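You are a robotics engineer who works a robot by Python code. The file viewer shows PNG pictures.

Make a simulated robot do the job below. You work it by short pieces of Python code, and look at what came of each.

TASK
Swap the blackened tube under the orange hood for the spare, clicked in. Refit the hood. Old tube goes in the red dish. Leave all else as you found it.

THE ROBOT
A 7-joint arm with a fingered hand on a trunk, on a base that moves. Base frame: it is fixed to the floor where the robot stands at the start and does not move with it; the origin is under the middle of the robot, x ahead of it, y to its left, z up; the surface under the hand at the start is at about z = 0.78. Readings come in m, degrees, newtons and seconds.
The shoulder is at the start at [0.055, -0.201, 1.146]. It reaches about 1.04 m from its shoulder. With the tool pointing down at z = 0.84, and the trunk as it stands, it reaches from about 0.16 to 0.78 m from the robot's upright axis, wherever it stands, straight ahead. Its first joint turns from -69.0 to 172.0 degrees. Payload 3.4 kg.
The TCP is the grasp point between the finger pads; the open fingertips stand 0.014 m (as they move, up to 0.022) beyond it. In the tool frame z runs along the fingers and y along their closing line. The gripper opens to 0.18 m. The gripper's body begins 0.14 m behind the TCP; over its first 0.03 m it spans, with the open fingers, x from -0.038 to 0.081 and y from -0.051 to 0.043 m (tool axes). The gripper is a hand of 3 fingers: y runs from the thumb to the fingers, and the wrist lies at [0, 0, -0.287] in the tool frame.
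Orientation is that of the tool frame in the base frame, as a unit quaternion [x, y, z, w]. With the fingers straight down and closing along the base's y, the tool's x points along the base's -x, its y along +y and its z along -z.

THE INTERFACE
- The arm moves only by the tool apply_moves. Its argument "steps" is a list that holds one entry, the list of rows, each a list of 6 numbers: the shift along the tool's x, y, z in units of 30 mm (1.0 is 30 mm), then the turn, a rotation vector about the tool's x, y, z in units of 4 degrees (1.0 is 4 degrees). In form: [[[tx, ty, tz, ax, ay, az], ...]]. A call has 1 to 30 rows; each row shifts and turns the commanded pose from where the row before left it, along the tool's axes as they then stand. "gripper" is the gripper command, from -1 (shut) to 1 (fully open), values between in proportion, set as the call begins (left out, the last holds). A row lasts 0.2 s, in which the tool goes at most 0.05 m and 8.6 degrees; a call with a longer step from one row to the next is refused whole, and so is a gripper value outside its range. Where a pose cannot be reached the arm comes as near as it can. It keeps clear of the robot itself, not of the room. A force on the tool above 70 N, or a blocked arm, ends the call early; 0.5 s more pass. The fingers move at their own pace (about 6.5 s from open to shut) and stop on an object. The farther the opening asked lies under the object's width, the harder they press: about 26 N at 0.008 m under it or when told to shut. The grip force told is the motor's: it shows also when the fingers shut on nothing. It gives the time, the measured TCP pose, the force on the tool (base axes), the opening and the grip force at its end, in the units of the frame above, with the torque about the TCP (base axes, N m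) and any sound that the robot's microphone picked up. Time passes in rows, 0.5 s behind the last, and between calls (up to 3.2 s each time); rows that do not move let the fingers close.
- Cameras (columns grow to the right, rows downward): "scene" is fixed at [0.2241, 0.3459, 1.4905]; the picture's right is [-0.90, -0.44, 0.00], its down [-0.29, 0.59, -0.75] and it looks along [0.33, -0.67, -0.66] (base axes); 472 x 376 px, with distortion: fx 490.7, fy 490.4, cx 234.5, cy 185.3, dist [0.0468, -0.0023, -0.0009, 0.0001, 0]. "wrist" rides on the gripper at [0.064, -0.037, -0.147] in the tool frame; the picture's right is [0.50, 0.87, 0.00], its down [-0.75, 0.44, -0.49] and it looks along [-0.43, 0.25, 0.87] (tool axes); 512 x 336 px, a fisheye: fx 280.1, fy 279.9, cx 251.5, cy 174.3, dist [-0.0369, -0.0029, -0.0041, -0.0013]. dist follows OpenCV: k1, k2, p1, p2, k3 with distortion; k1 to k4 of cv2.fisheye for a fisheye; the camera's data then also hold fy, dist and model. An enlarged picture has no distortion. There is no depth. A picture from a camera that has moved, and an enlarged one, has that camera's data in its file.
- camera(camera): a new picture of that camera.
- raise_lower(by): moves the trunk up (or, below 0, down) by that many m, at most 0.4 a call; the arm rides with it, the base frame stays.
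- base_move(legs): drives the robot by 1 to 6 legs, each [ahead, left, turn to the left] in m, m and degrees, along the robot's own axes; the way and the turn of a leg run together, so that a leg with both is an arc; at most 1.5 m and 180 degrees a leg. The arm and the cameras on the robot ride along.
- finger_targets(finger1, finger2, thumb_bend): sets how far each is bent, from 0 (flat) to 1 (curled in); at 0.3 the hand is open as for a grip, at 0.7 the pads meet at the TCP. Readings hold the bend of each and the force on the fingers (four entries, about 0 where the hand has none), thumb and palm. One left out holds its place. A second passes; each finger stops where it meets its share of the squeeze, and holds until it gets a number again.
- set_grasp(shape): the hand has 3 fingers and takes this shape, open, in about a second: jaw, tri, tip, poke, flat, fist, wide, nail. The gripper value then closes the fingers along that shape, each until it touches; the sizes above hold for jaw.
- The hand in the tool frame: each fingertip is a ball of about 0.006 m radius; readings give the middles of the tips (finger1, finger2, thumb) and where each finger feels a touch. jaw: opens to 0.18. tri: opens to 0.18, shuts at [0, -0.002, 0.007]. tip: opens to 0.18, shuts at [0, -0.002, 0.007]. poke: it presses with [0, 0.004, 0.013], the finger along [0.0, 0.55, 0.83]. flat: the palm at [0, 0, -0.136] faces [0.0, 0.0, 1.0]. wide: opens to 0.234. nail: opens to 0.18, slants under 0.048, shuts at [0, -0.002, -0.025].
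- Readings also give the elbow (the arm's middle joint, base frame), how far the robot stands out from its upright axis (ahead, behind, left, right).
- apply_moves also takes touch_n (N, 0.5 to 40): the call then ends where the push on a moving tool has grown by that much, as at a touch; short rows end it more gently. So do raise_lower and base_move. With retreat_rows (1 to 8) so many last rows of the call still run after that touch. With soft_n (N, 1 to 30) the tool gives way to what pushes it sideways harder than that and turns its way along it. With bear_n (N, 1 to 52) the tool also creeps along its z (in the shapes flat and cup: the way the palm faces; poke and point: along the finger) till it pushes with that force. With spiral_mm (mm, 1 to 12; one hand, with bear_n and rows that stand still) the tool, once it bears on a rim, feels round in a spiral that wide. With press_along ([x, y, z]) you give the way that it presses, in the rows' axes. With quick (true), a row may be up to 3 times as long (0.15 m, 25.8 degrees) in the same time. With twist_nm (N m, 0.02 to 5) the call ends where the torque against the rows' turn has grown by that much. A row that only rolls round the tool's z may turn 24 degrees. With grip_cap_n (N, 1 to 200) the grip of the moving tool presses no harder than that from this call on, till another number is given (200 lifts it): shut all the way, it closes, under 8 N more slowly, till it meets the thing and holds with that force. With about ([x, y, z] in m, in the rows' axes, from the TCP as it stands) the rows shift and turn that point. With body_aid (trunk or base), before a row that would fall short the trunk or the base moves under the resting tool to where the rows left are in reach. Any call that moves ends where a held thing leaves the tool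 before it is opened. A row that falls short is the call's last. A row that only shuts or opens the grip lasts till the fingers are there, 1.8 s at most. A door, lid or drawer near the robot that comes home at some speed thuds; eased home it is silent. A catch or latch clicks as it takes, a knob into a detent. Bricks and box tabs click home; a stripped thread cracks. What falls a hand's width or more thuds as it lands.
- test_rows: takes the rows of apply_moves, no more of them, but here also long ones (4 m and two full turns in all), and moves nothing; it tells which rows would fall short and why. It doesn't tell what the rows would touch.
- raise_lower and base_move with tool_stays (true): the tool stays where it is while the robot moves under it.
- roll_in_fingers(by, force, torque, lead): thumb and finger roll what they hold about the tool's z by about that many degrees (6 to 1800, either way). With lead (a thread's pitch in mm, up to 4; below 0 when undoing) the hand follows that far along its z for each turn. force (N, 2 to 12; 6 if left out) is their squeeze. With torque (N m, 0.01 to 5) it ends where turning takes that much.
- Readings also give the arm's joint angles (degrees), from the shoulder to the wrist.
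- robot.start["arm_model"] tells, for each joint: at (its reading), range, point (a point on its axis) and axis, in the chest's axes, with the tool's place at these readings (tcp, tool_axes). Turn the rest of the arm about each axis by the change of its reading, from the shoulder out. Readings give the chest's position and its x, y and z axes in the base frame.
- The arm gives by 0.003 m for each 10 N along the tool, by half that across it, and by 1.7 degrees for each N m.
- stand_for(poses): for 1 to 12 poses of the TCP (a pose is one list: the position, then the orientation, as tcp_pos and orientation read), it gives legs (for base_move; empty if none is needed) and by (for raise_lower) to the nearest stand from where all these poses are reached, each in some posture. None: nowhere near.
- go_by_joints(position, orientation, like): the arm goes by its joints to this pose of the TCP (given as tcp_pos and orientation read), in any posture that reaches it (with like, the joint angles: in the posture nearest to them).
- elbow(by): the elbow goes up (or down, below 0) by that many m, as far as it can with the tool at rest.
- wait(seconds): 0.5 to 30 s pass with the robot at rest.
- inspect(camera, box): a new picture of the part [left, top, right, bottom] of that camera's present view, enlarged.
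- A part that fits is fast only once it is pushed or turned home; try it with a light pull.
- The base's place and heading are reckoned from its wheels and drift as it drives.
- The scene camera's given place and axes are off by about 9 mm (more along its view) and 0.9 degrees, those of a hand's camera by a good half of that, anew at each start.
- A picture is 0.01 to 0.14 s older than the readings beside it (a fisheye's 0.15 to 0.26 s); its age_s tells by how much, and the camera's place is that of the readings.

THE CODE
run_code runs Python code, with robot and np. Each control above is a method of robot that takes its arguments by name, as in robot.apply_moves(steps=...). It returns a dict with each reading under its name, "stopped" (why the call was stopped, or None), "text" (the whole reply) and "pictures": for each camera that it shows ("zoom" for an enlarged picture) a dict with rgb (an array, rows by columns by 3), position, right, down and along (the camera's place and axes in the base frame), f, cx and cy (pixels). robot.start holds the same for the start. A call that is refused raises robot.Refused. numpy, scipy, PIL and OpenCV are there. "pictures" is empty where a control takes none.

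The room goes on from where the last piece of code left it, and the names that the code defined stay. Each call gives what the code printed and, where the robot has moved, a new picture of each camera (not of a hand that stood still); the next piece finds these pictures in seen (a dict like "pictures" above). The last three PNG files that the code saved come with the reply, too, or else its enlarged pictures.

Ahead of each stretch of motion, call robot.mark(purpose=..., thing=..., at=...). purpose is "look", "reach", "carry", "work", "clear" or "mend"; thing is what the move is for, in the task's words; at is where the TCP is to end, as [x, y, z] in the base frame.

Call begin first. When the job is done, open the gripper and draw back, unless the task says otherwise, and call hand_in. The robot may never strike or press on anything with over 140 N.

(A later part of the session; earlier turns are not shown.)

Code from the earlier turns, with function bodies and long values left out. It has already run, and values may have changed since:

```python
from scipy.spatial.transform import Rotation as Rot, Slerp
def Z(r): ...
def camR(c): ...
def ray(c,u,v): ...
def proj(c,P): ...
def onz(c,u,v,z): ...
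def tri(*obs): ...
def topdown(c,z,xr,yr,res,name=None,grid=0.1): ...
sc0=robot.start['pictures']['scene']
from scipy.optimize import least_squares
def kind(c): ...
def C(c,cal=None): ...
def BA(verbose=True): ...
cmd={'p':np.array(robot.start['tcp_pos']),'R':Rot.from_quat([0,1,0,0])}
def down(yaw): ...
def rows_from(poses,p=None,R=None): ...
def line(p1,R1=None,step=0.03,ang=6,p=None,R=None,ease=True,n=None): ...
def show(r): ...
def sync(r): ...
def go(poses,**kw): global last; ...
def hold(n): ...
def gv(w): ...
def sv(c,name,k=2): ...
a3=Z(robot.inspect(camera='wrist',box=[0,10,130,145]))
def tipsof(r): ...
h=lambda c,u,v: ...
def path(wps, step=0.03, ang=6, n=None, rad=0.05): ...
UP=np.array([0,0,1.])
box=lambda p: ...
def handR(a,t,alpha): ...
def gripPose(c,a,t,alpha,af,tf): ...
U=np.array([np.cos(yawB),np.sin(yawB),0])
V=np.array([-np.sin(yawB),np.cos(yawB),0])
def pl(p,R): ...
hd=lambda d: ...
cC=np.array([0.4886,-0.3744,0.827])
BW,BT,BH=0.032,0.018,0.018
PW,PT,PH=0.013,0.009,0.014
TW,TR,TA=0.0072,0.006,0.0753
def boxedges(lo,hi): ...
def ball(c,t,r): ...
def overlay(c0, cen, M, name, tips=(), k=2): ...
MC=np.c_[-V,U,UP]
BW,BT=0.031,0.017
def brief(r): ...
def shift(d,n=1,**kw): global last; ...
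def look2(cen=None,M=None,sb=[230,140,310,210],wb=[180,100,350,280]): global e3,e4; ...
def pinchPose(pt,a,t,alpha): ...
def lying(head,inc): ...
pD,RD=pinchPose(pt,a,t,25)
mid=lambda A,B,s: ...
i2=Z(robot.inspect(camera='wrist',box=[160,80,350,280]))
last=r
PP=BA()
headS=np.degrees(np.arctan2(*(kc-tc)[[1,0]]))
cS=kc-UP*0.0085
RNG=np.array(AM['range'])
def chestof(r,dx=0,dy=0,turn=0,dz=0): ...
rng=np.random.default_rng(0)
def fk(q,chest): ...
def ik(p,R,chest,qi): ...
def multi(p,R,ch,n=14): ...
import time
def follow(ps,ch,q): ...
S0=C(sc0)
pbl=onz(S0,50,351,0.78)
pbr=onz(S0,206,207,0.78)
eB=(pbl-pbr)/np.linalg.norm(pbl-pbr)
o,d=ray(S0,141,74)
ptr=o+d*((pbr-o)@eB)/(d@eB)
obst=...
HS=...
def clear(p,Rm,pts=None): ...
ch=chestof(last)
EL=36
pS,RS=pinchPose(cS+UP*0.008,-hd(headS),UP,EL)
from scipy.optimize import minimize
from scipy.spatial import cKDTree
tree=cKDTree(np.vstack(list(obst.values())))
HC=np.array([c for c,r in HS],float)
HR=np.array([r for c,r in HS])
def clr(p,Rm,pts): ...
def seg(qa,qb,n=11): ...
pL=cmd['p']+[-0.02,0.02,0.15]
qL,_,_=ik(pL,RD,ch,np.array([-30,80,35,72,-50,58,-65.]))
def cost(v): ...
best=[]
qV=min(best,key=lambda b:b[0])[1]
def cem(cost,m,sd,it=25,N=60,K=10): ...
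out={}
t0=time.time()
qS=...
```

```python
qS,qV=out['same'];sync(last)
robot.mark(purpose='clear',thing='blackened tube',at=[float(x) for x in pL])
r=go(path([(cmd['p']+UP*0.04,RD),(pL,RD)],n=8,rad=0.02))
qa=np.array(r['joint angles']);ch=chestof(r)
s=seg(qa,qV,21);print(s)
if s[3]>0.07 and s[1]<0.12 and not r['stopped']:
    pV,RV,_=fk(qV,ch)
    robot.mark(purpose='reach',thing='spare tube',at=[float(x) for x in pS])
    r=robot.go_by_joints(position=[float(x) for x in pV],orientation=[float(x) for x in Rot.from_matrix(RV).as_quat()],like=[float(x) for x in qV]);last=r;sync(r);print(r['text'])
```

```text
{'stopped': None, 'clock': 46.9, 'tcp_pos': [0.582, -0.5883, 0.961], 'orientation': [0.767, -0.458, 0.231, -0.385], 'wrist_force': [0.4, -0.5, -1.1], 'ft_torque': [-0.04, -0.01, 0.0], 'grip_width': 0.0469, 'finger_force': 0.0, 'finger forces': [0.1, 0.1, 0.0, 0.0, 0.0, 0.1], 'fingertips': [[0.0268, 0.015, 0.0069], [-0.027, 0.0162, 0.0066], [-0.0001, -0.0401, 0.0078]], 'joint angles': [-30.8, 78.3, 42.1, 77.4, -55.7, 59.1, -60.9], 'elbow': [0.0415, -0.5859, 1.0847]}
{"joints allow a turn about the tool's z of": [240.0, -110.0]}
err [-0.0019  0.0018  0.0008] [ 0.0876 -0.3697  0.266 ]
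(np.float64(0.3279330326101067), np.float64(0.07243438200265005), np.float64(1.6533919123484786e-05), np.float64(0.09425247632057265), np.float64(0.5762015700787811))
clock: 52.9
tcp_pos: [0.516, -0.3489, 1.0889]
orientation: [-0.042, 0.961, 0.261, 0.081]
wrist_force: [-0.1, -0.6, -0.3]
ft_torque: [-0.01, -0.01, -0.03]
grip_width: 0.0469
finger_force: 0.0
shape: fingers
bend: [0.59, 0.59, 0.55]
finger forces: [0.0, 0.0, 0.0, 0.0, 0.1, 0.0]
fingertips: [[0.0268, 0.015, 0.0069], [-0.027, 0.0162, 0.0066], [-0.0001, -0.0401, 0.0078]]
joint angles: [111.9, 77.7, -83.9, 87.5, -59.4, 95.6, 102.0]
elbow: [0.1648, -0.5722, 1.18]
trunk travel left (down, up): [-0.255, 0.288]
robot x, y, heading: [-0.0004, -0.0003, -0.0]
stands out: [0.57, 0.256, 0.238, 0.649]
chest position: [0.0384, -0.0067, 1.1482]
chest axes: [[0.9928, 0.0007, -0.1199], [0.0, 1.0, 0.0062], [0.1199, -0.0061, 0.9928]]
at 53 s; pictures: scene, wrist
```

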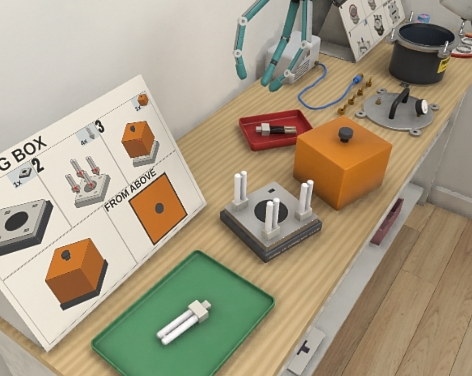

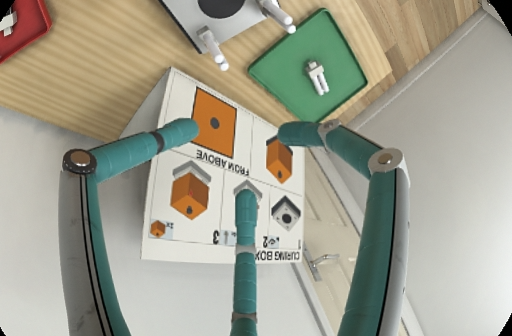

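```python
sync(last)
j1=Z(robot.inspect(camera='wrist',box=[290,50,346,106]));sv(j1,'j1.png')
for el in(32,34,36,38):
    p_,R_=pinchPose(cS+UP*0.008,-hd(headS),UP,el)
    ps=path([(p_+[0.01,-0.02,0.13],R_),(p_,R_)],n=26,rad=0.04)
    print(el,robot.test_rows(steps=[rows_from(ps)])['text'].split('\n')[0], min(min(clear(p,R.as_matrix()).values()) for p,R in ps))
```

```text
32 every row is in reach 0.078
34 every row is in reach 0.079
36 every row is in reach 0.081
38 every row is in reach 0.083
at 53 s; pictures: scene, wrist, j1.png
```

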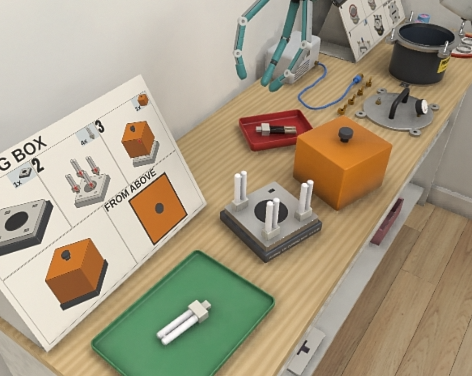

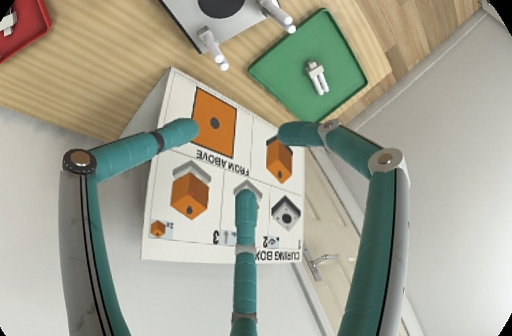

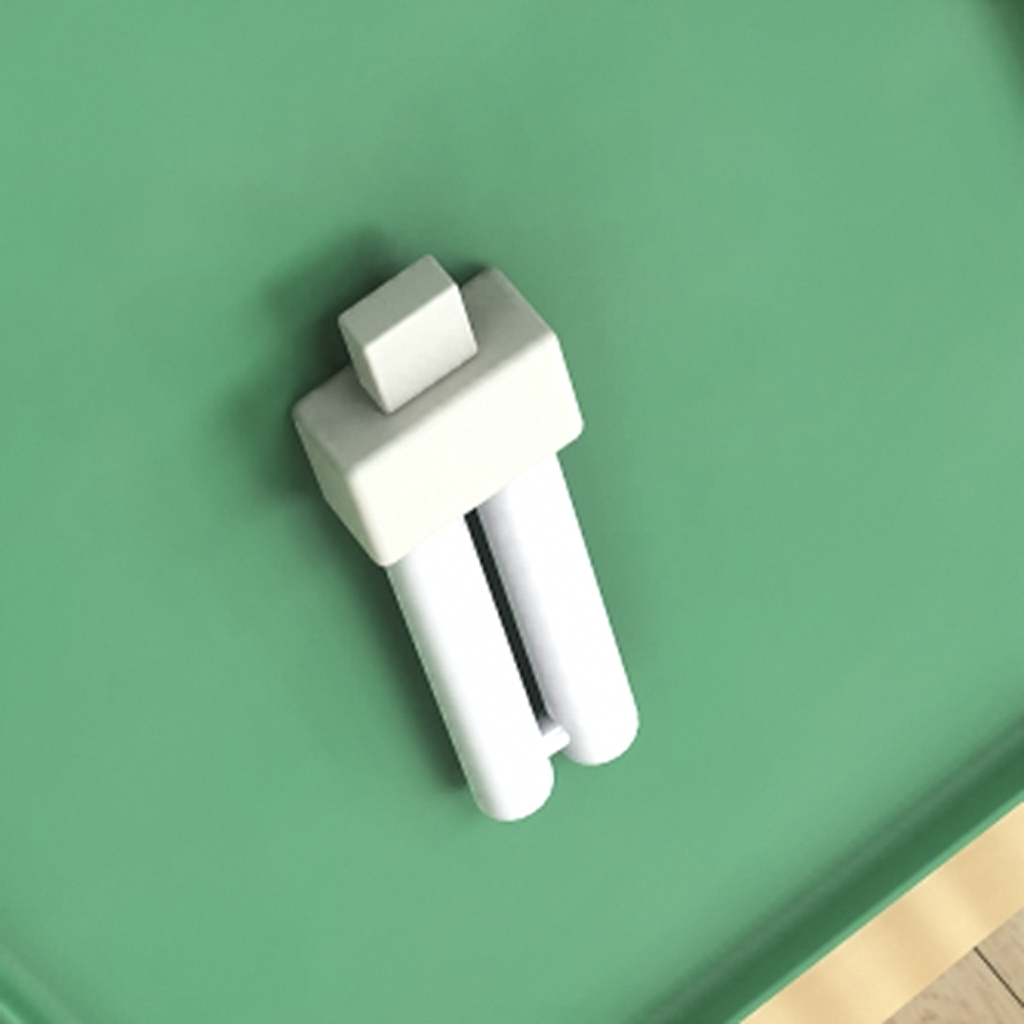

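```python
EL=33
pS,RS=pinchPose(cS+UP*0.008,-hd(headS),UP,EL)
robot.mark(purpose='reach',thing='spare tube',at=[float(x) for x in pS])
r=go(path([(pS+[0.01,-0.02,0.13],RS),(pS+UP*0.04,RS)],n=24,rad=0.04));rS1=r
k1=Z(robot.inspect(camera='scene',box=[135,265,235,355]))
k2=Z(robot.inspect(camera='wrist',box=[200,100,380,280]))
aS,tS=lying(headS,-2.2);MS=np.c_[np.cross(tS,aS),tS,aS]
overlay(k1,cS,MS,'o1.png',tipsof(r));overlay(k2,cS,MS,'o2.png',tipsof(r))
```

```text
{'stopped': None, 'clock': 59.0, 'tcp_pos': [0.486, -0.0577, 0.8471], 'orientation': [0.167, 0.861, -0.471, -0.09], 'wrist_force': [-0.2, -0.7, -0.3], 'ft_torque': [-0.02, -0.03, -0.03], 'grip_width': 0.0469, 'finger_force': 0.0, 'finger forces': [0.1, 0.0, 0.0, 0.0, 0.0, 0.0], 'fingertips': [[0.0268, 0.015, 0.0069], [-0.027, 0.0162, 0.0066], [-0.0001, -0.0401, 0.0078]], 'joint angles': [107.8, -12.3, -137.6, 58.5, -62.7, 112.7, 166.7], 'elbow': [0.4268, -0.0992, 1.1912]}
{"joints allow a turn about the tool's z of": [0.0, -340.0]}
err [-0.0022 -0.0015 -0.0006] [-0.3606  0.0005 -0.0171]
at 59 s; pictures: scene, wrist, o1.png, o2.png
```

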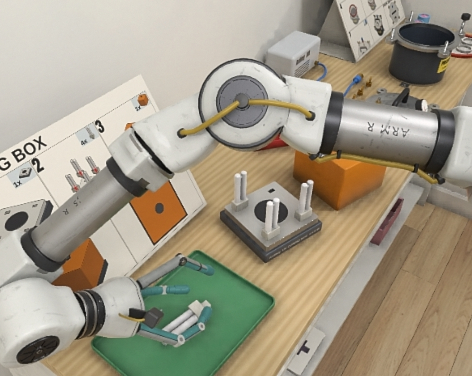

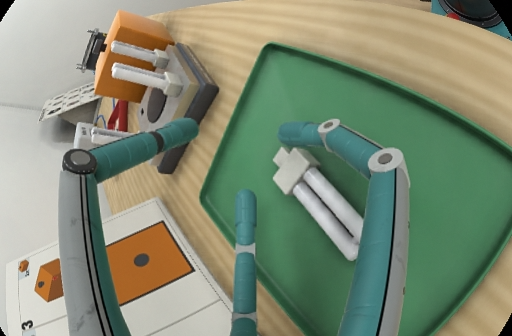

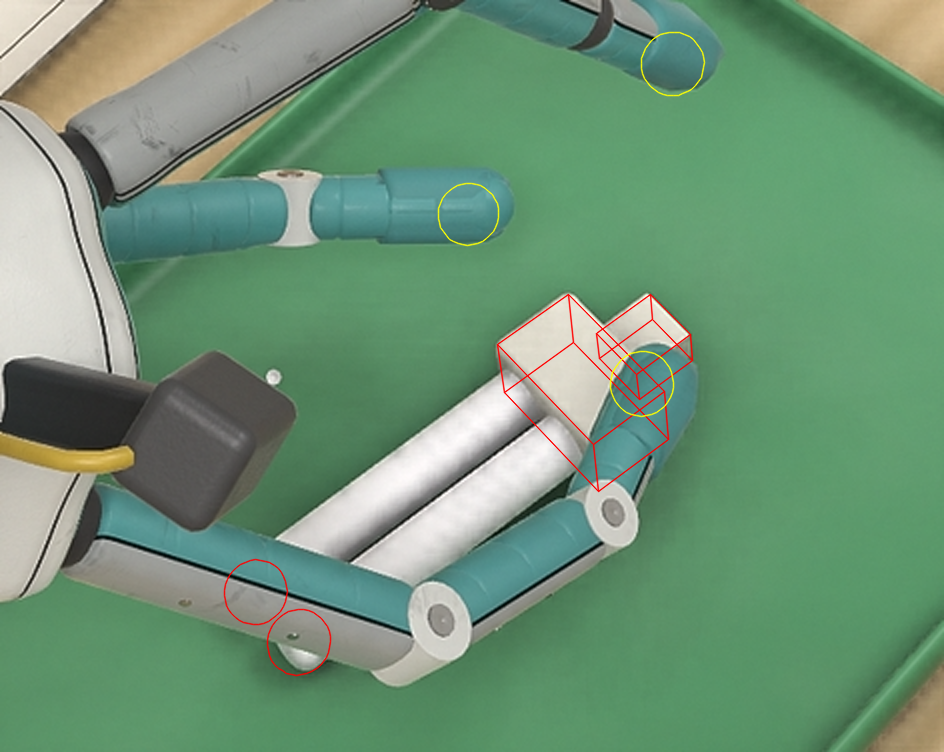

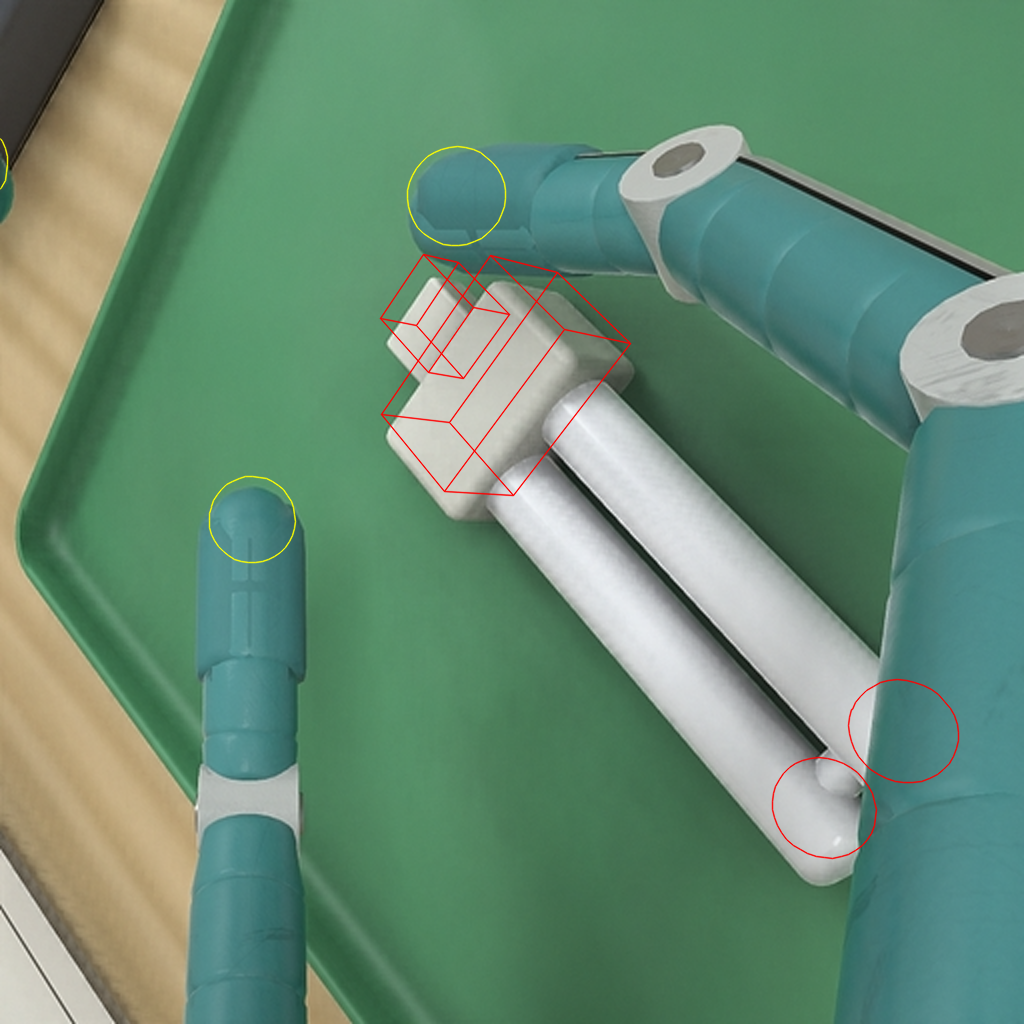

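```python
cs,cw=C(k1),C(k2)
A=np.array([cs['right'],cs['down'],cw['right'],cw['down']]);b=np.array([0.0028,-0.0017,-0.0008,-0.0024])
dl,resd,_,sv_=np.linalg.lstsq(A,b,rcond=None);print(dl,A@dl-b,sv_,'in w,t,a',MS.T@dl)
print([MS.T@(t+dl-cS) for t in tipsof(last)])
cS2=cS-dl
# target: open tips 1 mm under the base's mid-plane, 6 mm toward the glass (they close forward and up)
tipmid=np.array([0,0.0156,0.0068])
pS2=cS2+tS*0.0+aS*0.0055-RS.apply(tipmid);print(pS2,pS)
print('contact at',MS.T@(pS2+RS.apply([0,0.012,0.0095])-cS2))
sync(last);print(robot.test_rows(steps=[rows_from(line(pS2,RS,n=8))])['text'])
```

```text
[-0.0018 -0.0025  0.0004] [-0.0001  0.0005 -0.0005 -0.0001] [1.4142 1.4092 0.1193] in w,t,a [ 0.0007  0.0003 -0.003 ]
[array([0.029 , 0.0402, 0.0018]), array([-0.0248,  0.0395,  0.0027]), array([ 0.0022,  0.085 , -0.0304])]
[ 0.4887 -0.057   0.8071] [ 0.4882 -0.0562  0.8077]
contact at [0.     0.0014 0.0012]
every row is in reach
fingertips at the last pose, as now bent (base frame): [[0.465, -0.045, 0.79], [0.516, -0.064, 0.789], [0.479, -0.084, 0.836]]
at 59 s; pictures: scene, wrist
```

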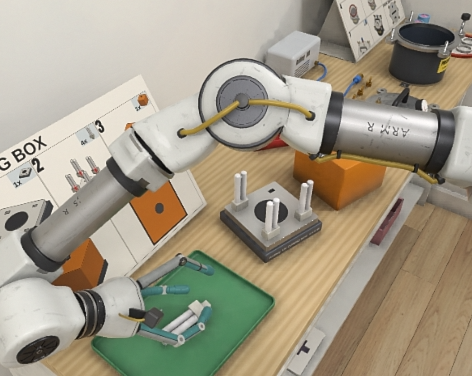

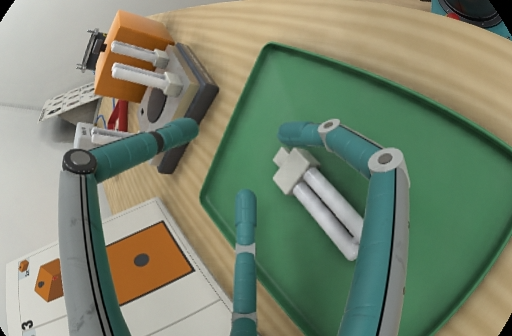

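```python
ps=line(pS2+UP*0.005,RS,n=8,ease=False)+[(pS2+UP*z,RS) for z in np.arange(0.0035,-0.0046,-0.001)]
r=go(ps,touch_n=1.5);brief(r);print([MS.T@(t-cS2) for t in tipsof(r)])
k1=Z(robot.inspect(camera='scene',box=[150,275,235,350]))
k2=Z(robot.inspect(camera='wrist',box=[160,80,350,280]))
overlay(k1,cS,MS,'o1.png',tipsof(r)+dl);overlay(k2,cS2,MS,'o2.png',tipsof(r))
```

```text
{'stopped': "stopped in row 14: the force on the tool changed by as much as was asked; the commanded pose now lies on the row's line, as far along as the tool got", 'clock': 62.4, 'tcp_pos': [0.4893, -0.0565, 0.8081], 'orientation': [0.165, 0.863, -0.468, -0.091], 'wrist_force': [0.4, -0.4, 3.9], 'ft_torque': [-0.03, 0.01, 0.03], 'grip_width': 0.0466, 'finger_force': 2.1, 'finger forces': [2.1, 2.1, 0.0, 0.0, 0.0, 0.0], 'fingertips': [[0.0261, 0.0139, 0.0087], [-0.0267, 0.0161, 0.0066], [-0.0001, -0.0401, 0.0078]], 'joint angles': [103.2, -13.5, -139.2, 54.4, -64.0, 111.1, 165.8], 'elbow': [0.4242, -0.0899, 1.1616]}
{'touch': [[0.0252, 0.0182, 0.0152], [-0.0254, 0.0194, 0.0137], None], "joints allow a turn about the tool's z of": [0.0, -340.0], 'stopped in row 14': "the force on the tool changed by as much as was asked; the commanded pose now lies on the row's line, as far along as the tool got"}
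err [0.0006 0.0005 0.0055] [0.0834 0.1288 0.1341]
stop stopped in row 14: the force on the tool changed by as much as was asked; the commanded pose now lies on the row's line, as far along as the tool got | tcp [0.4893, -0.0565, 0.8081] box [-0.1397  0.2855 -0.0189] | F(u,v,z) [ 0.5 -0.2  3.9] inst [0.4, -0.4, 3.9] T [-0.03, 0.01, 0.03]
  ff [2.1, 2.1, 0.0, 0.0, 0.0, 0.0] bend [0.59, 0.59, 0.55] tips [[0.0261, 0.0139, 0.0087], [-0.0267, 0.0161, 0.0066], [-0.0001, -0.0401, 0.0078]] touch [[0.0252, 0.0182, 0.0152], [-0.0254, 0.0194, 0.0137], None]
   {'stopped in row 14': "the force on the tool changed by as much as was asked; the commanded pose now lies on the row's line, as far along as the tool got"}
[array([0.0258, 0.0014, 0.0036]), array([-0.027 ,  0.0006,  0.0067]), array([-0.0006,  0.0459, -0.0268])]
at 62 s; pictures: scene, wrist, o1.png, o2.png
```

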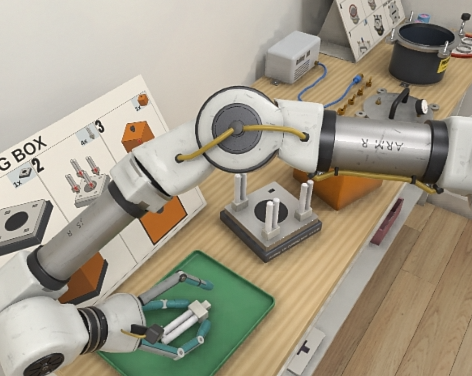

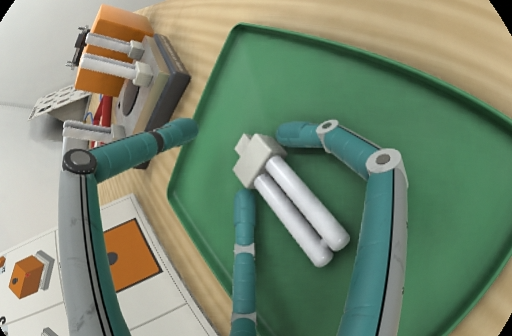

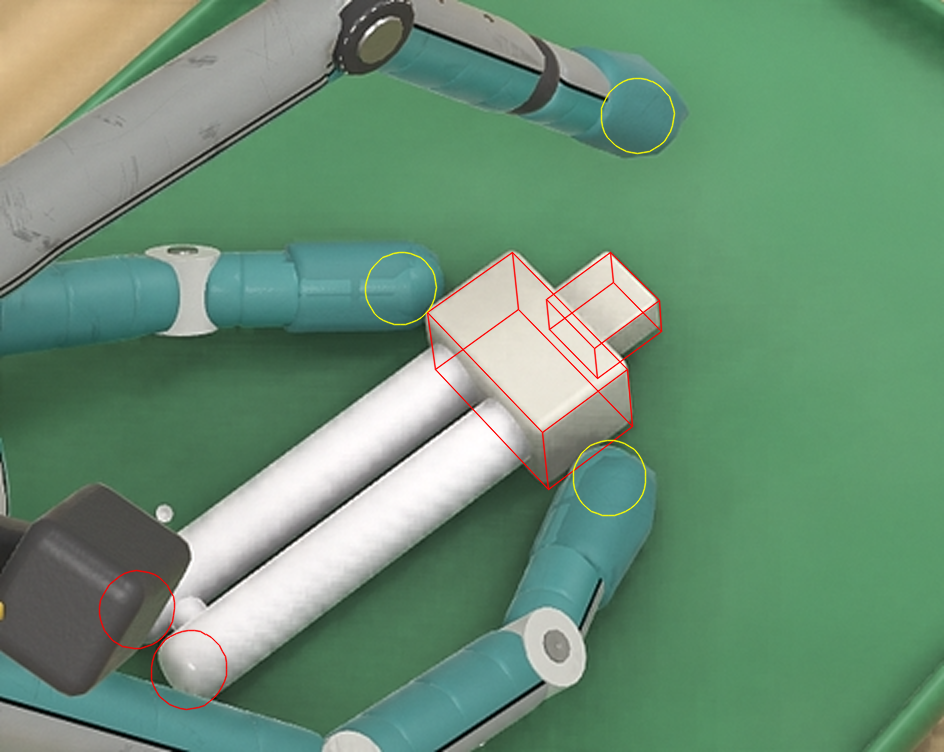

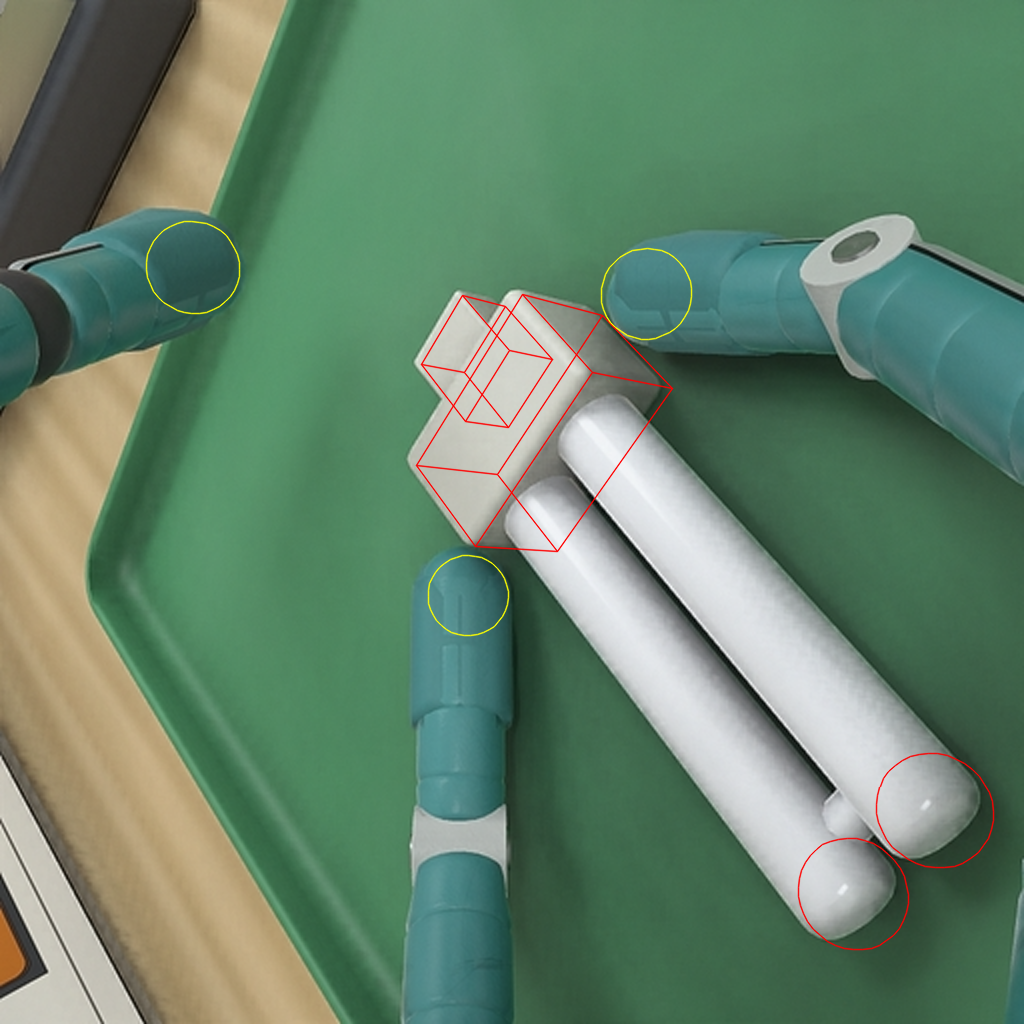

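```python
r=robot.finger_targets(finger1=0.8,finger2=0.8,thumb_bend=0.52);last=r;brief(r);print([MS.T@(t-cS2) for t in tipsof(r)])
k1=Z(robot.inspect(camera='scene',box=[150,275,235,350]))
k2=Z(robot.inspect(camera='wrist',box=[160,80,350,280]))
overlay(k1,cS,MS,'o1.png',tipsof(r)+dl);overlay(k2,cS2,MS,'o2.png',tipsof(r))
```

```text
stop None | tcp [0.4901, -0.0564, 0.8066] box [-0.1391  0.286  -0.0204] | F(u,v,z) [ 0.2 -0.   1.1] inst [1.9, 0.1, -0.3] T [-0.01, -0.02, 0.01]
  ff [3.6, 3.5, 0.1, 0.0, 0.0, 0.0] bend [0.62, 0.62, 0.52] tips [[0.0197, 0.0119, 0.009], [-0.0209, 0.0123, 0.009], [-0.0007, -0.0475, 0.0085]] touch [[0.0152, 0.0119, 0.0092], [-0.0166, 0.0121, 0.009], None]
[array([0.0187, 0.0013, 0.0026]), array([-0.0219,  0.0008,  0.0029]), array([-0.002 ,  0.0501, -0.0312])]
at 63 s; pictures: scene, wrist, o1.png, o2.png
```

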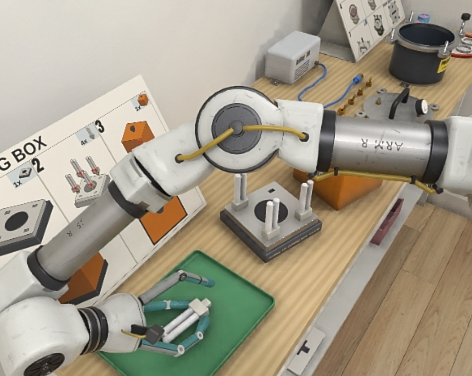

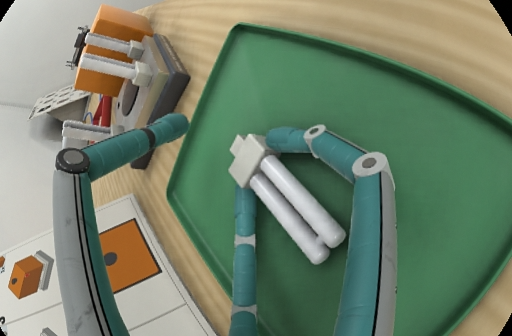

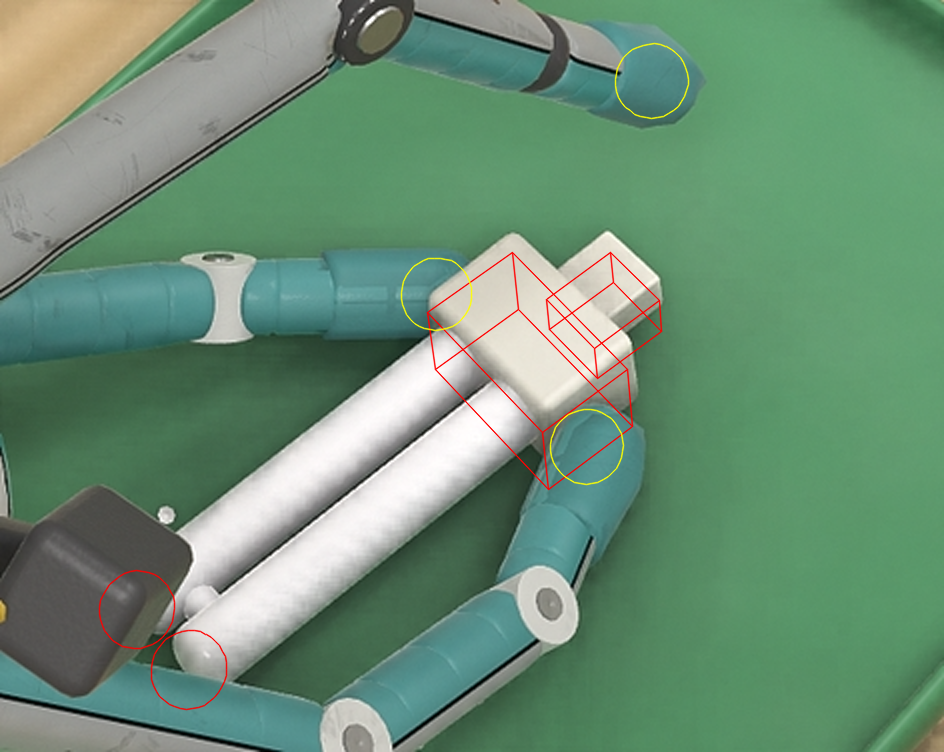

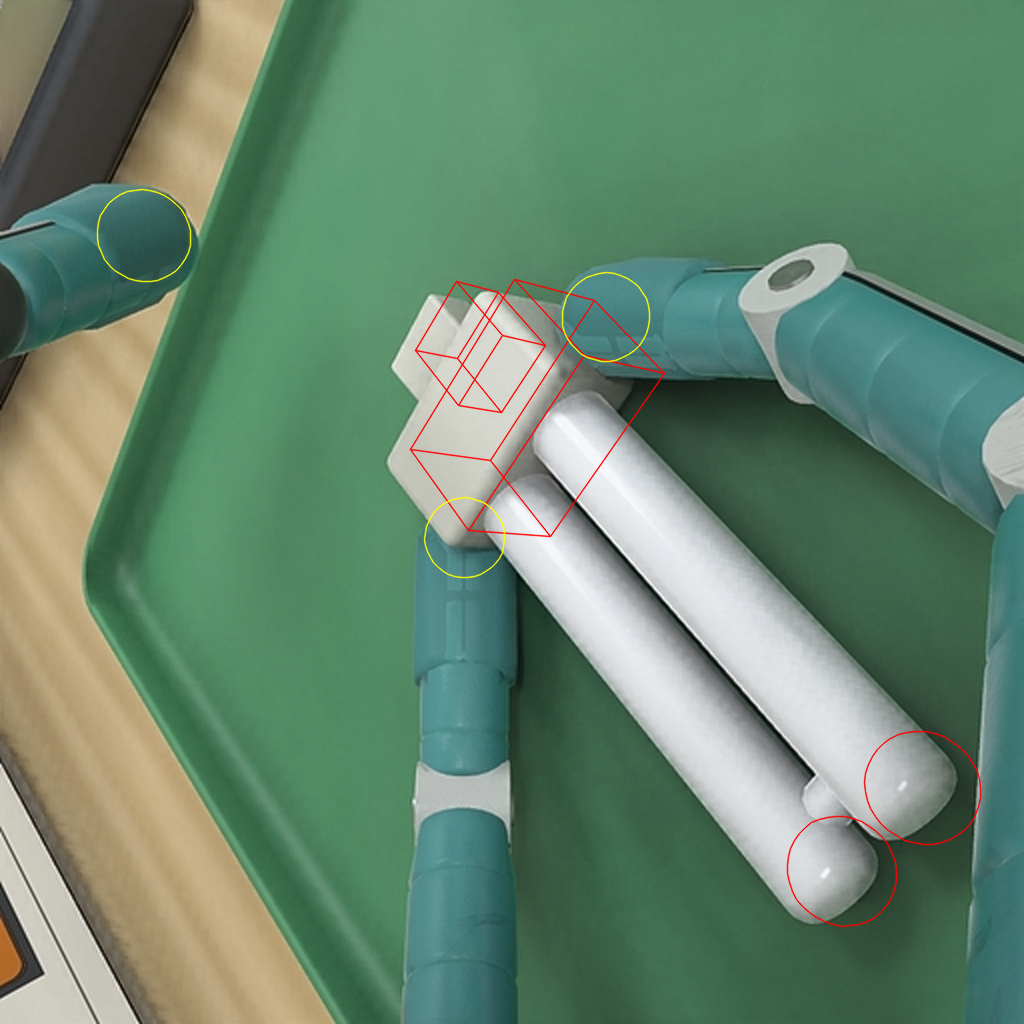

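```python
r=robot.finger_targets(finger1=0.8,finger2=0.8);last=r;brief(r);print([MS.T@(t-cS2) for t in tipsof(r)])
k1=Z(robot.inspect(camera='scene',box=[150,275,235,350]))
k2=Z(robot.inspect(camera='wrist',box=[160,80,350,280]))
overlay(k1,cS,MS,'o1.png',tipsof(r)+dl);sv(k2,'o2.png')
```

```text
stop None | tcp [0.4903, -0.0564, 0.8067] box [-0.1389  0.2861 -0.0203] | F(u,v,z) [-0.1 -0.2 -0.1] inst [-0.4, 0.1, -0.2] T [-0.01, -0.02, 0.01]
  ff [8.7, 8.7, 0.0, 0.0, 0.1, 0.0] bend [0.64, 0.63, 0.52] tips [[0.0188, 0.0063, 0.0076], [-0.0197, 0.0077, 0.0093], [-0.0007, -0.0475, 0.0085]] touch [[0.0152, 0.007, 0.0078], [-0.0158, 0.0063, 0.0084], None]
[array([0.0176, 0.0068, 0.0006]), array([-0.0209,  0.0045,  0.0001]), array([-0.0022,  0.0502, -0.0311])]
at 64 s; pictures: scene, wrist, o1.png, o2.png
```

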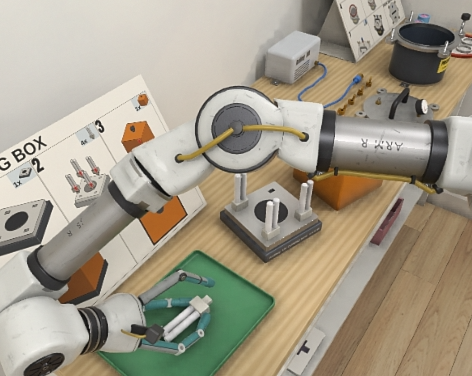

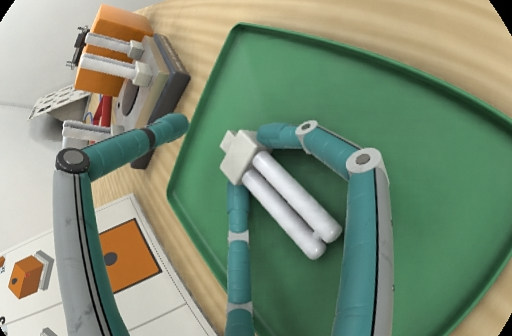

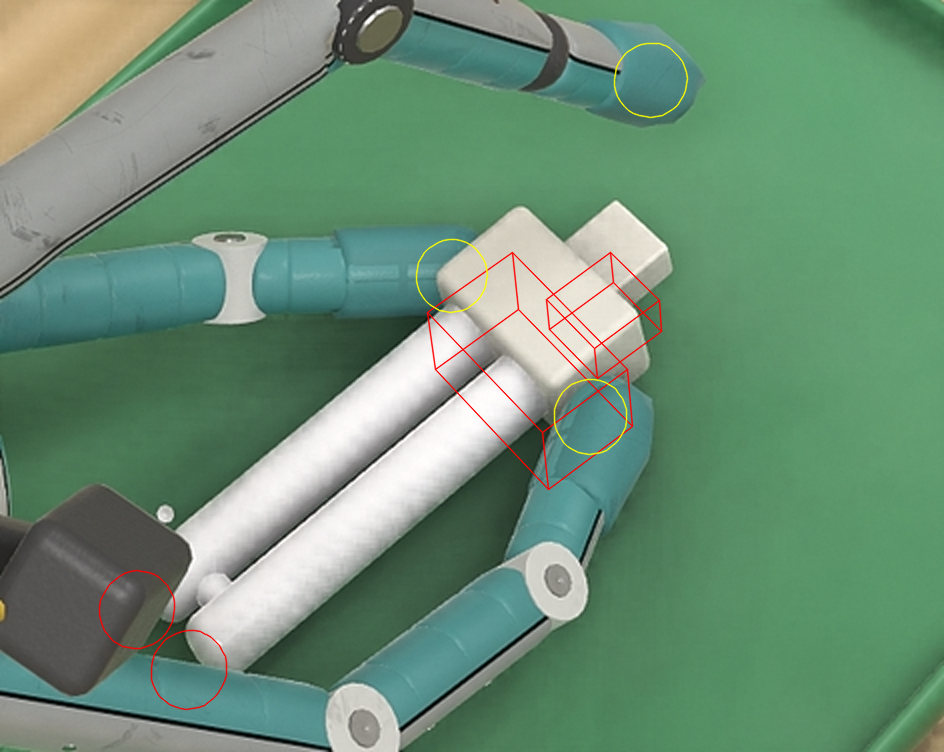

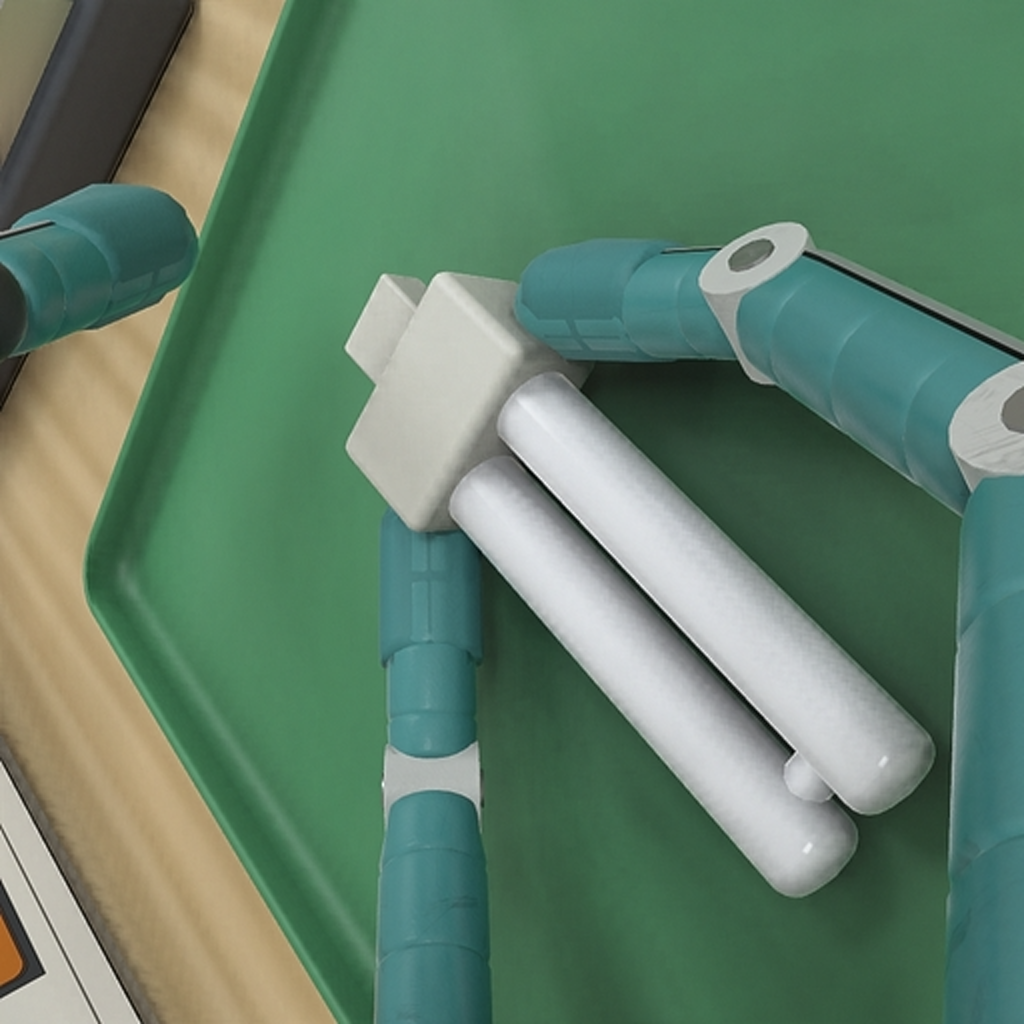

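```python
TA=0.0745;ins=0.0005
MODEL={'T+':[TW,0,TA],'T-':[-TW,0,TA]}
for sw,a_ in((1,'+'),(-1,'-')):
    for st_,b_ in((1,'+'),(-1,'-')):
        for sa,c_ in((1,'+'),(-1,'-')): MODEL['B'+a_+b_+c_]=[sw*(BW/2-ins),st_*(BT/2-ins),sa*(BH/2+.0003-ins)]
        MODEL['P'+a_+b_]=[sw*(PW/2-.0002),st_*(0.008/2-.0002),-BH/2-PH+.0002]
def fitTube(obs,c0,M0,xprior=None):
    def f(x):
        M=Rot.from_rotvec(x[3:]).as_matrix()@M0;o=[]
        for c,k,u,v in obs:
            oo,d=ray(C(c),(u-.5)/2,(v-.5)/2);w=c0+x[:3]+M@MODEL[k]-oo;o.append((w-d*(w@d))*1000)
        if xprior is not None: o.append([2000*((c0+x[:3]-xprior[0])@xprior[1])])
        return np.concatenate(o)
    s=least_squares(f,np.zeros(6),x_scale=.001);print('rms mm',np.sqrt((s.fun**2).mean()*1.5))
    return c0+s.x[:3],Rot.from_rotvec(s.x[3:]).as_matrix()@M0
obs=[(k2,*x) for x in[('T+',878,757),('T-',804,843),('B++-',441,272),('B-+-',346,447),('B-++',416,530),('B+++',514,349),('P++',383,274),('P-+',345,347)]]
cT,MT=fitTube(obs,cS2,MS);sync(last)
cH=cmd['R'].inv().apply(cT-cmd['p']);MH=cmd['R'].inv().as_matrix()@MT;print(cH,MH,'alpha',np.degrees(np.arctan2(MH[1,2],-MH[2,2])))
overlay(k2,cT,MT,'o2.png',tipsof(last))
RI=Rot.from_matrix(MC@MH.T);pI=cC-RI.apply(cH);print(pI,RI.as_quat(),'thumb',box(pI+RI.apply(last['fingertips'][2])))
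wps=[(cmd['p']+UP*.05,RS),(cmd['p']+[0.015,-0.07,.18],mid(RS,RI,0.3)),([0.50,-0.33,0.995],mid(RS,RI,0.85)),(pI+UP*.14-V*.01,mid(RS,RI,0.97)),(pI+UP*.10,RI),(pI,RI)]
ps=path(wps,n=30,rad=0.03)
print(robot.test_rows(steps=[rows_from(ps)])['text'])
qs,w,m=follow(ps,chestof(last),np.array(last['joint angles']))
for (p,R),q in zip(ps,qs):print(p.round(3),q.round(0),clear(p,R.as_matrix(),fk(q,chestof(last))[2]))
```

```text
rms mm 0.24127951241079254
[-0.0012  0.0018  0.0091] [[ 0.9994 -0.021   0.0284]
 [-0.0344 -0.7623  0.6463]
 [ 0.0081 -0.6469 -0.7626]] alpha 40.28286864216198
[ 0.4946 -0.3787  0.8328] [-0.4835  0.8047  0.2873 -0.1903] thumb [ 0.0854 -0.0444  0.7956]
every row is in reach
fingertips at the last pose, as now bent (base frame): [[0.476, -0.392, 0.832], [0.493, -0.357, 0.83], [0.521, -0.394, 0.797]]
[ 0.49  -0.056  0.818] [ 103.  -11. -134.   55.  -68.  113.  167.] {'poster': 0.082, 'tubes': 0.165, 'hood': 0.348, 'wall': 0.229}
[ 0.49  -0.056  0.832] [ 105.  -11. -135.   57.  -67.  113.  166.] {'poster': 0.089, 'tubes': 0.165, 'hood': 0.348, 'wall': 0.229}
[ 0.491 -0.058  0.848] [ 107.  -10. -135.   59.  -65.  113.  166.] {'poster': 0.096, 'tubes': 0.163, 'hood': 0.347, 'wall': 0.23}
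[ 0.492 -0.062  0.864] [ 110.   -9. -136.   62.  -63.  112.  164.] {'poster': 0.104, 'tubes': 0.159, 'hood': 0.342, 'wall': 0.23}
[ 0.493 -0.069  0.88 ] [ 114.   -7. -135.   66.  -62.  110.  162.] {'poster': 0.112, 'tubes': 0.151, 'hood': 0.336, 'wall': 0.23}
[ 0.495 -0.078  0.897] [ 118.   -4. -135.   70.  -61.  107.  158.] {'poster': 0.12, 'tubes': 0.143, 'hood': 0.328, 'wall': 0.231}
[ 0.497 -0.088  0.916] [ 121.   -0. -134.   74.  -61.  105.  154.] {'poster': 0.129, 'tubes': 0.137, 'hood': 0.32, 'wall': 0.229}
[ 0.499 -0.099  0.936] [ 124.    4. -132.   77.  -61.  104.  149.] {'poster': 0.138, 'tubes': 0.133, 'hood': 0.314, 'wall': 0.227}
[ 0.502 -0.11   0.957] [ 127.    8. -131.   80.  -60.  103.  143.] {'poster': 0.149, 'tubes': 0.133, 'hood': 0.309, 'wall': 0.223}
[ 0.504 -0.123  0.976] [ 130.   12. -130.   82.  -60.  102.  137.] {'poster': 0.159, 'tubes': 0.135, 'hood': 0.304, 'wall': 0.219}
[ 0.505 -0.14   0.987] [ 131.   17. -129.   84.  -60.  101.  131.] {'poster': 0.165, 'tubes': 0.13, 'hood': 0.292, 'wall': 0.213}
[ 0.504 -0.16   0.988] [ 131.   23. -128.   86.  -61.  100.  124.] {'poster': 0.168, 'tubes': 0.12, 'hood': 0.275, 'wall': 0.206}
[ 0.504 -0.18   0.989] [ 132.   28. -127.   87.  -61.   99.  117.] {'poster': 0.17, 'tubes': 0.109, 'hood': 0.258, 'wall': 0.199}
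[ 0.503 -0.202  0.99 ] [ 132.   34. -127.   88.  -61.   99.  109.] {'poster': 0.172, 'tubes': 0.094, 'hood': 0.24, 'wall': 0.189}
[ 0.503 -0.223  0.991] [ 131.   38. -127.   87.  -60.   99.  101.] {'poster': 0.172, 'tubes': 0.082, 'hood': 0.223, 'wall': 0.178}
[ 0.502 -0.244  0.992] [ 131.   43. -127.   86.  -59.  100.   92.] {'poster': 0.164, 'tubes': 0.074, 'hood': 0.206, 'wall': 0.165}
[ 0.502 -0.265  0.992] [ 130.   46. -127.   83.  -58.  101.   83.] {'poster': 0.155, 'tubes': 0.069, 'hood': 0.19, 'wall': 0.152}
[ 0.501 -0.286  0.993] [ 129.   49. -127.   80.  -57.  103.   74.] {'poster': 0.149, 'tubes': 0.067, 'hood': 0.174, 'wall': 0.138}
[ 0.501 -0.306  0.994] [ 128.   50. -128.   76.  -55.  105.   65.] {'poster': 0.147, 'tubes': 0.069, 'hood': 0.159, 'wall': 0.124}
[ 0.499 -0.327  0.993] [ 127.   52. -128.   72.  -54.  108.   56.] {'poster': 0.147, 'tubes': 0.073, 'hood': 0.143, 'wall': 0.109}
[ 0.497 -0.35   0.987] [ 125.   53. -129.   67.  -53.  110.   47.] {'poster': 0.151, 'tubes': 0.079, 'hood': 0.124, 'wall': 0.096}
[ 0.493 -0.371  0.978] [ 122.   53. -129.   63.  -52.  113.   38.] {'poster': 0.156, 'tubes': 0.08, 'hood': 0.102, 'wall': 0.085}
[ 0.492 -0.381  0.961] [ 119.   53. -129.   59.  -51.  114.   32.] {'poster': 0.152, 'tubes': 0.074, 'hood': 0.087, 'wall': 0.076}
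[ 0.493 -0.381  0.939] [ 116.   53. -129.   58.  -51.  113.   29.] {'poster': 0.14, 'tubes': 0.059, 'hood': 0.075, 'wall': 0.07}
[ 0.494 -0.379  0.916] [ 113.   52. -128.   57.  -51.  112.   27.] {'poster': 0.125, 'tubes': 0.046, 'hood': 0.066, 'wall': 0.068}
[ 0.495 -0.379  0.894] [ 110.   52. -128.   57.  -51.  110.   27.] {'poster': 0.115, 'tubes': 0.043, 'hood': 0.061, 'wall': 0.067}
[ 0.495 -0.379  0.875] [ 108.   52. -127.   56.  -51.  108.   26.] {'poster': 0.109, 'tubes': 0.043, 'hood': 0.061, 'wall': 0.067}
[ 0.495 -0.379  0.859] [ 106.   52. -127.   56.  -52.  107.   25.] {'poster': 0.105, 'tubes': 0.037, 'hood': 0.049, 'wall': 0.068}
[ 0.495 -0.379  0.844] [ 105.   51. -127.   55.  -52.  106.   25.] {'poster': 0.102, 'tubes': 0.03, 'hood': 0.04, 'wall': 0.067}
[ 0.495 -0.379  0.833] [ 103.   51. -126.   54.  -52.  105.   24.] {'poster': 0.1, 'tubes': 0.027, 'hood': 0.035, 'wall': 0.068}
at 64 s; pictures: scene, wrist, o2.png
```

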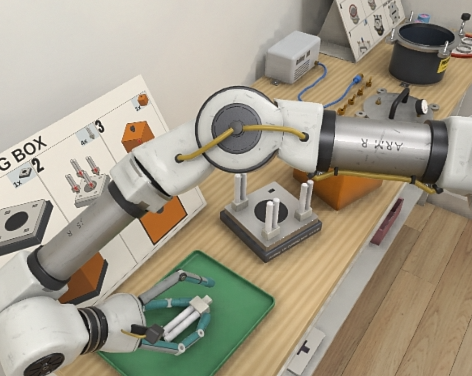

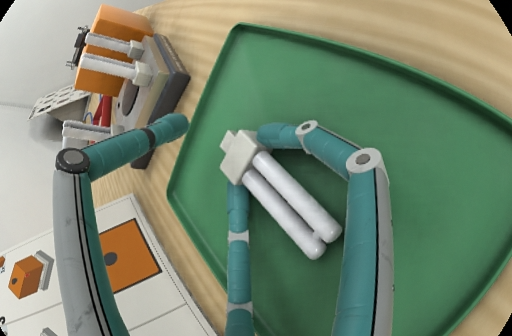

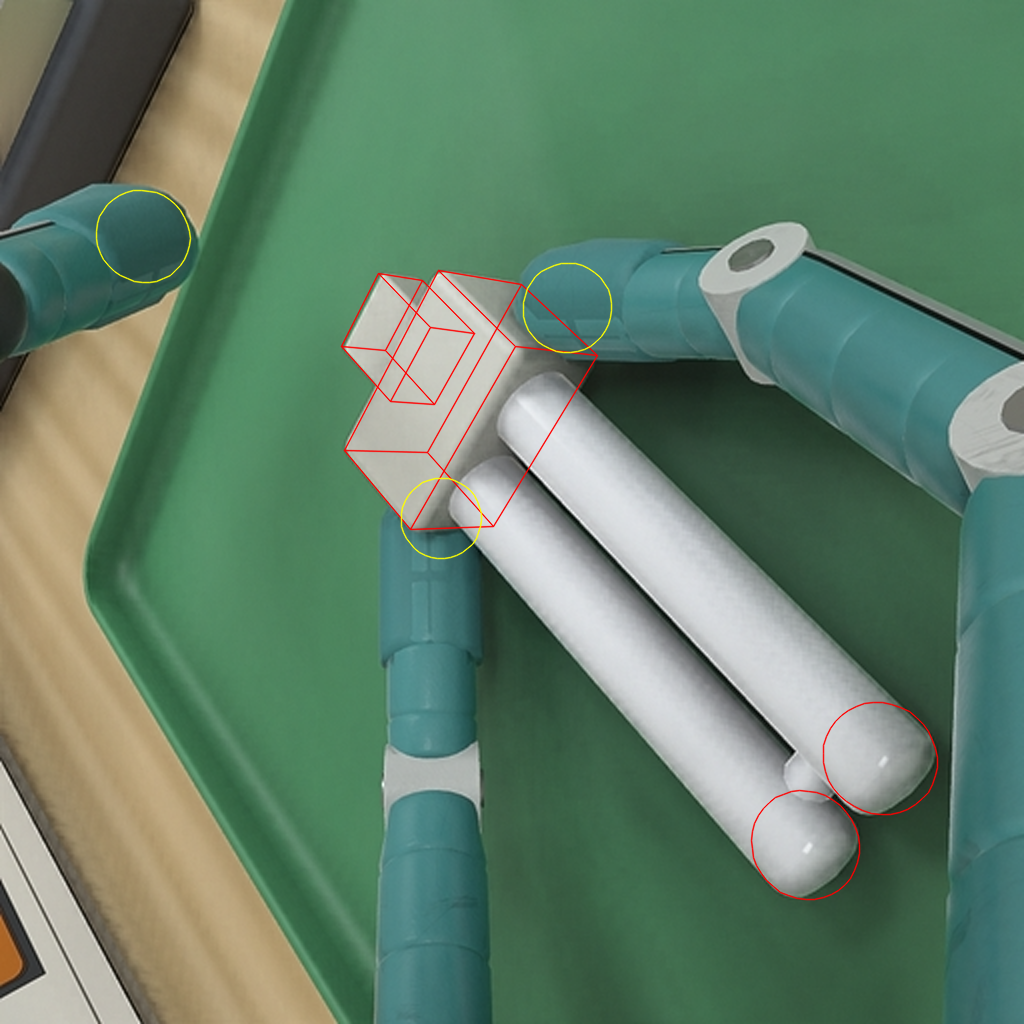

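```python
print('wall',onz(C(i2),170,0,0.78),onz(C(i2),15,135,0.78),onz(C(a3),240,511,0.78), 'wrist',pI+RI.apply([0,0,-.287]))
assert onz(C(i2),15,135,0.78)[0]>0.765
robot.mark(purpose='carry',thing='spare tube',at=[float(x) for x in pI])
ps=path(wps[:-1]+[(pI+UP*0.032,RI)],n=30,rad=0.03)
r=go(ps);brief(r);rI=r
m1=Z(robot.inspect(camera='scene',box=[230,128,310,205]))
m2=Z(robot.inspect(camera='wrist',box=[160,80,350,280]))
def held(r): R=Rot.from_quat(r['orientation']);return np.array(r['tcp_pos'])+R.apply(cH),R.as_matrix()@MH
sv(m1,'o1.png');sv(m2,'o2.png')
```

```text
wall [ 0.7891 -0.5049  0.78  ] [ 0.8055 -0.312   0.78  ] [ 0.7606 -0.6896  0.78  ] wrist [ 0.6622 -0.4586  1.0517]
{'stopped': None, 'clock': 70.8, 'tcp_pos': [0.4949, -0.3813, 0.8655], 'orientation': [-0.484, 0.804, 0.288, -0.191], 'wrist_force': [-0.1, -0.3, -1.0], 'ft_torque': [-0.02, -0.02, -0.02], 'grip_width': 0.0419, 'finger_force': 9.1, 'finger forces': [8.6, 8.7, 0.0, 0.1, 0.0, 0.0], 'fingertips': [[0.0188, 0.0063, 0.0076], [-0.0197, 0.0077, 0.0093], [-0.0007, -0.0475, 0.0085]], 'joint angles': [106.4, 52.2, -123.5, 57.4, -53.5, 108.3, 28.3], 'elbow': [0.312, -0.4873, 1.1706]}
{'touch': [[0.016, 0.0071, 0.0084], [-0.0164, 0.008, 0.009], None], "joints allow a turn about the tool's z of": [150.0, -200.0]}
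err [ 0.0003 -0.0026  0.0007] [0.0601 0.1066 0.094 ]
stop None | tcp [0.4949, -0.3813, 0.8655] box [ 0.0087 -0.0034  0.0385] | F(u,v,z) [ 0.  -0.3 -1. ] inst [-0.1, -0.3, -1.0] T [-0.02, -0.02, -0.02]
  ff [8.6, 8.7, 0.0, 0.1, 0.0, 0.0] bend [0.64, 0.63, 0.52] tips [[0.0188, 0.0063, 0.0076], [-0.0197, 0.0077, 0.0093], [-0.0007, -0.0475, 0.0085]] touch [[0.016, 0.0071, 0.0084], [-0.0164, 0.008, 0.009], None]
at 71 s; pictures: scene, wrist, o1.png, o2.png
```

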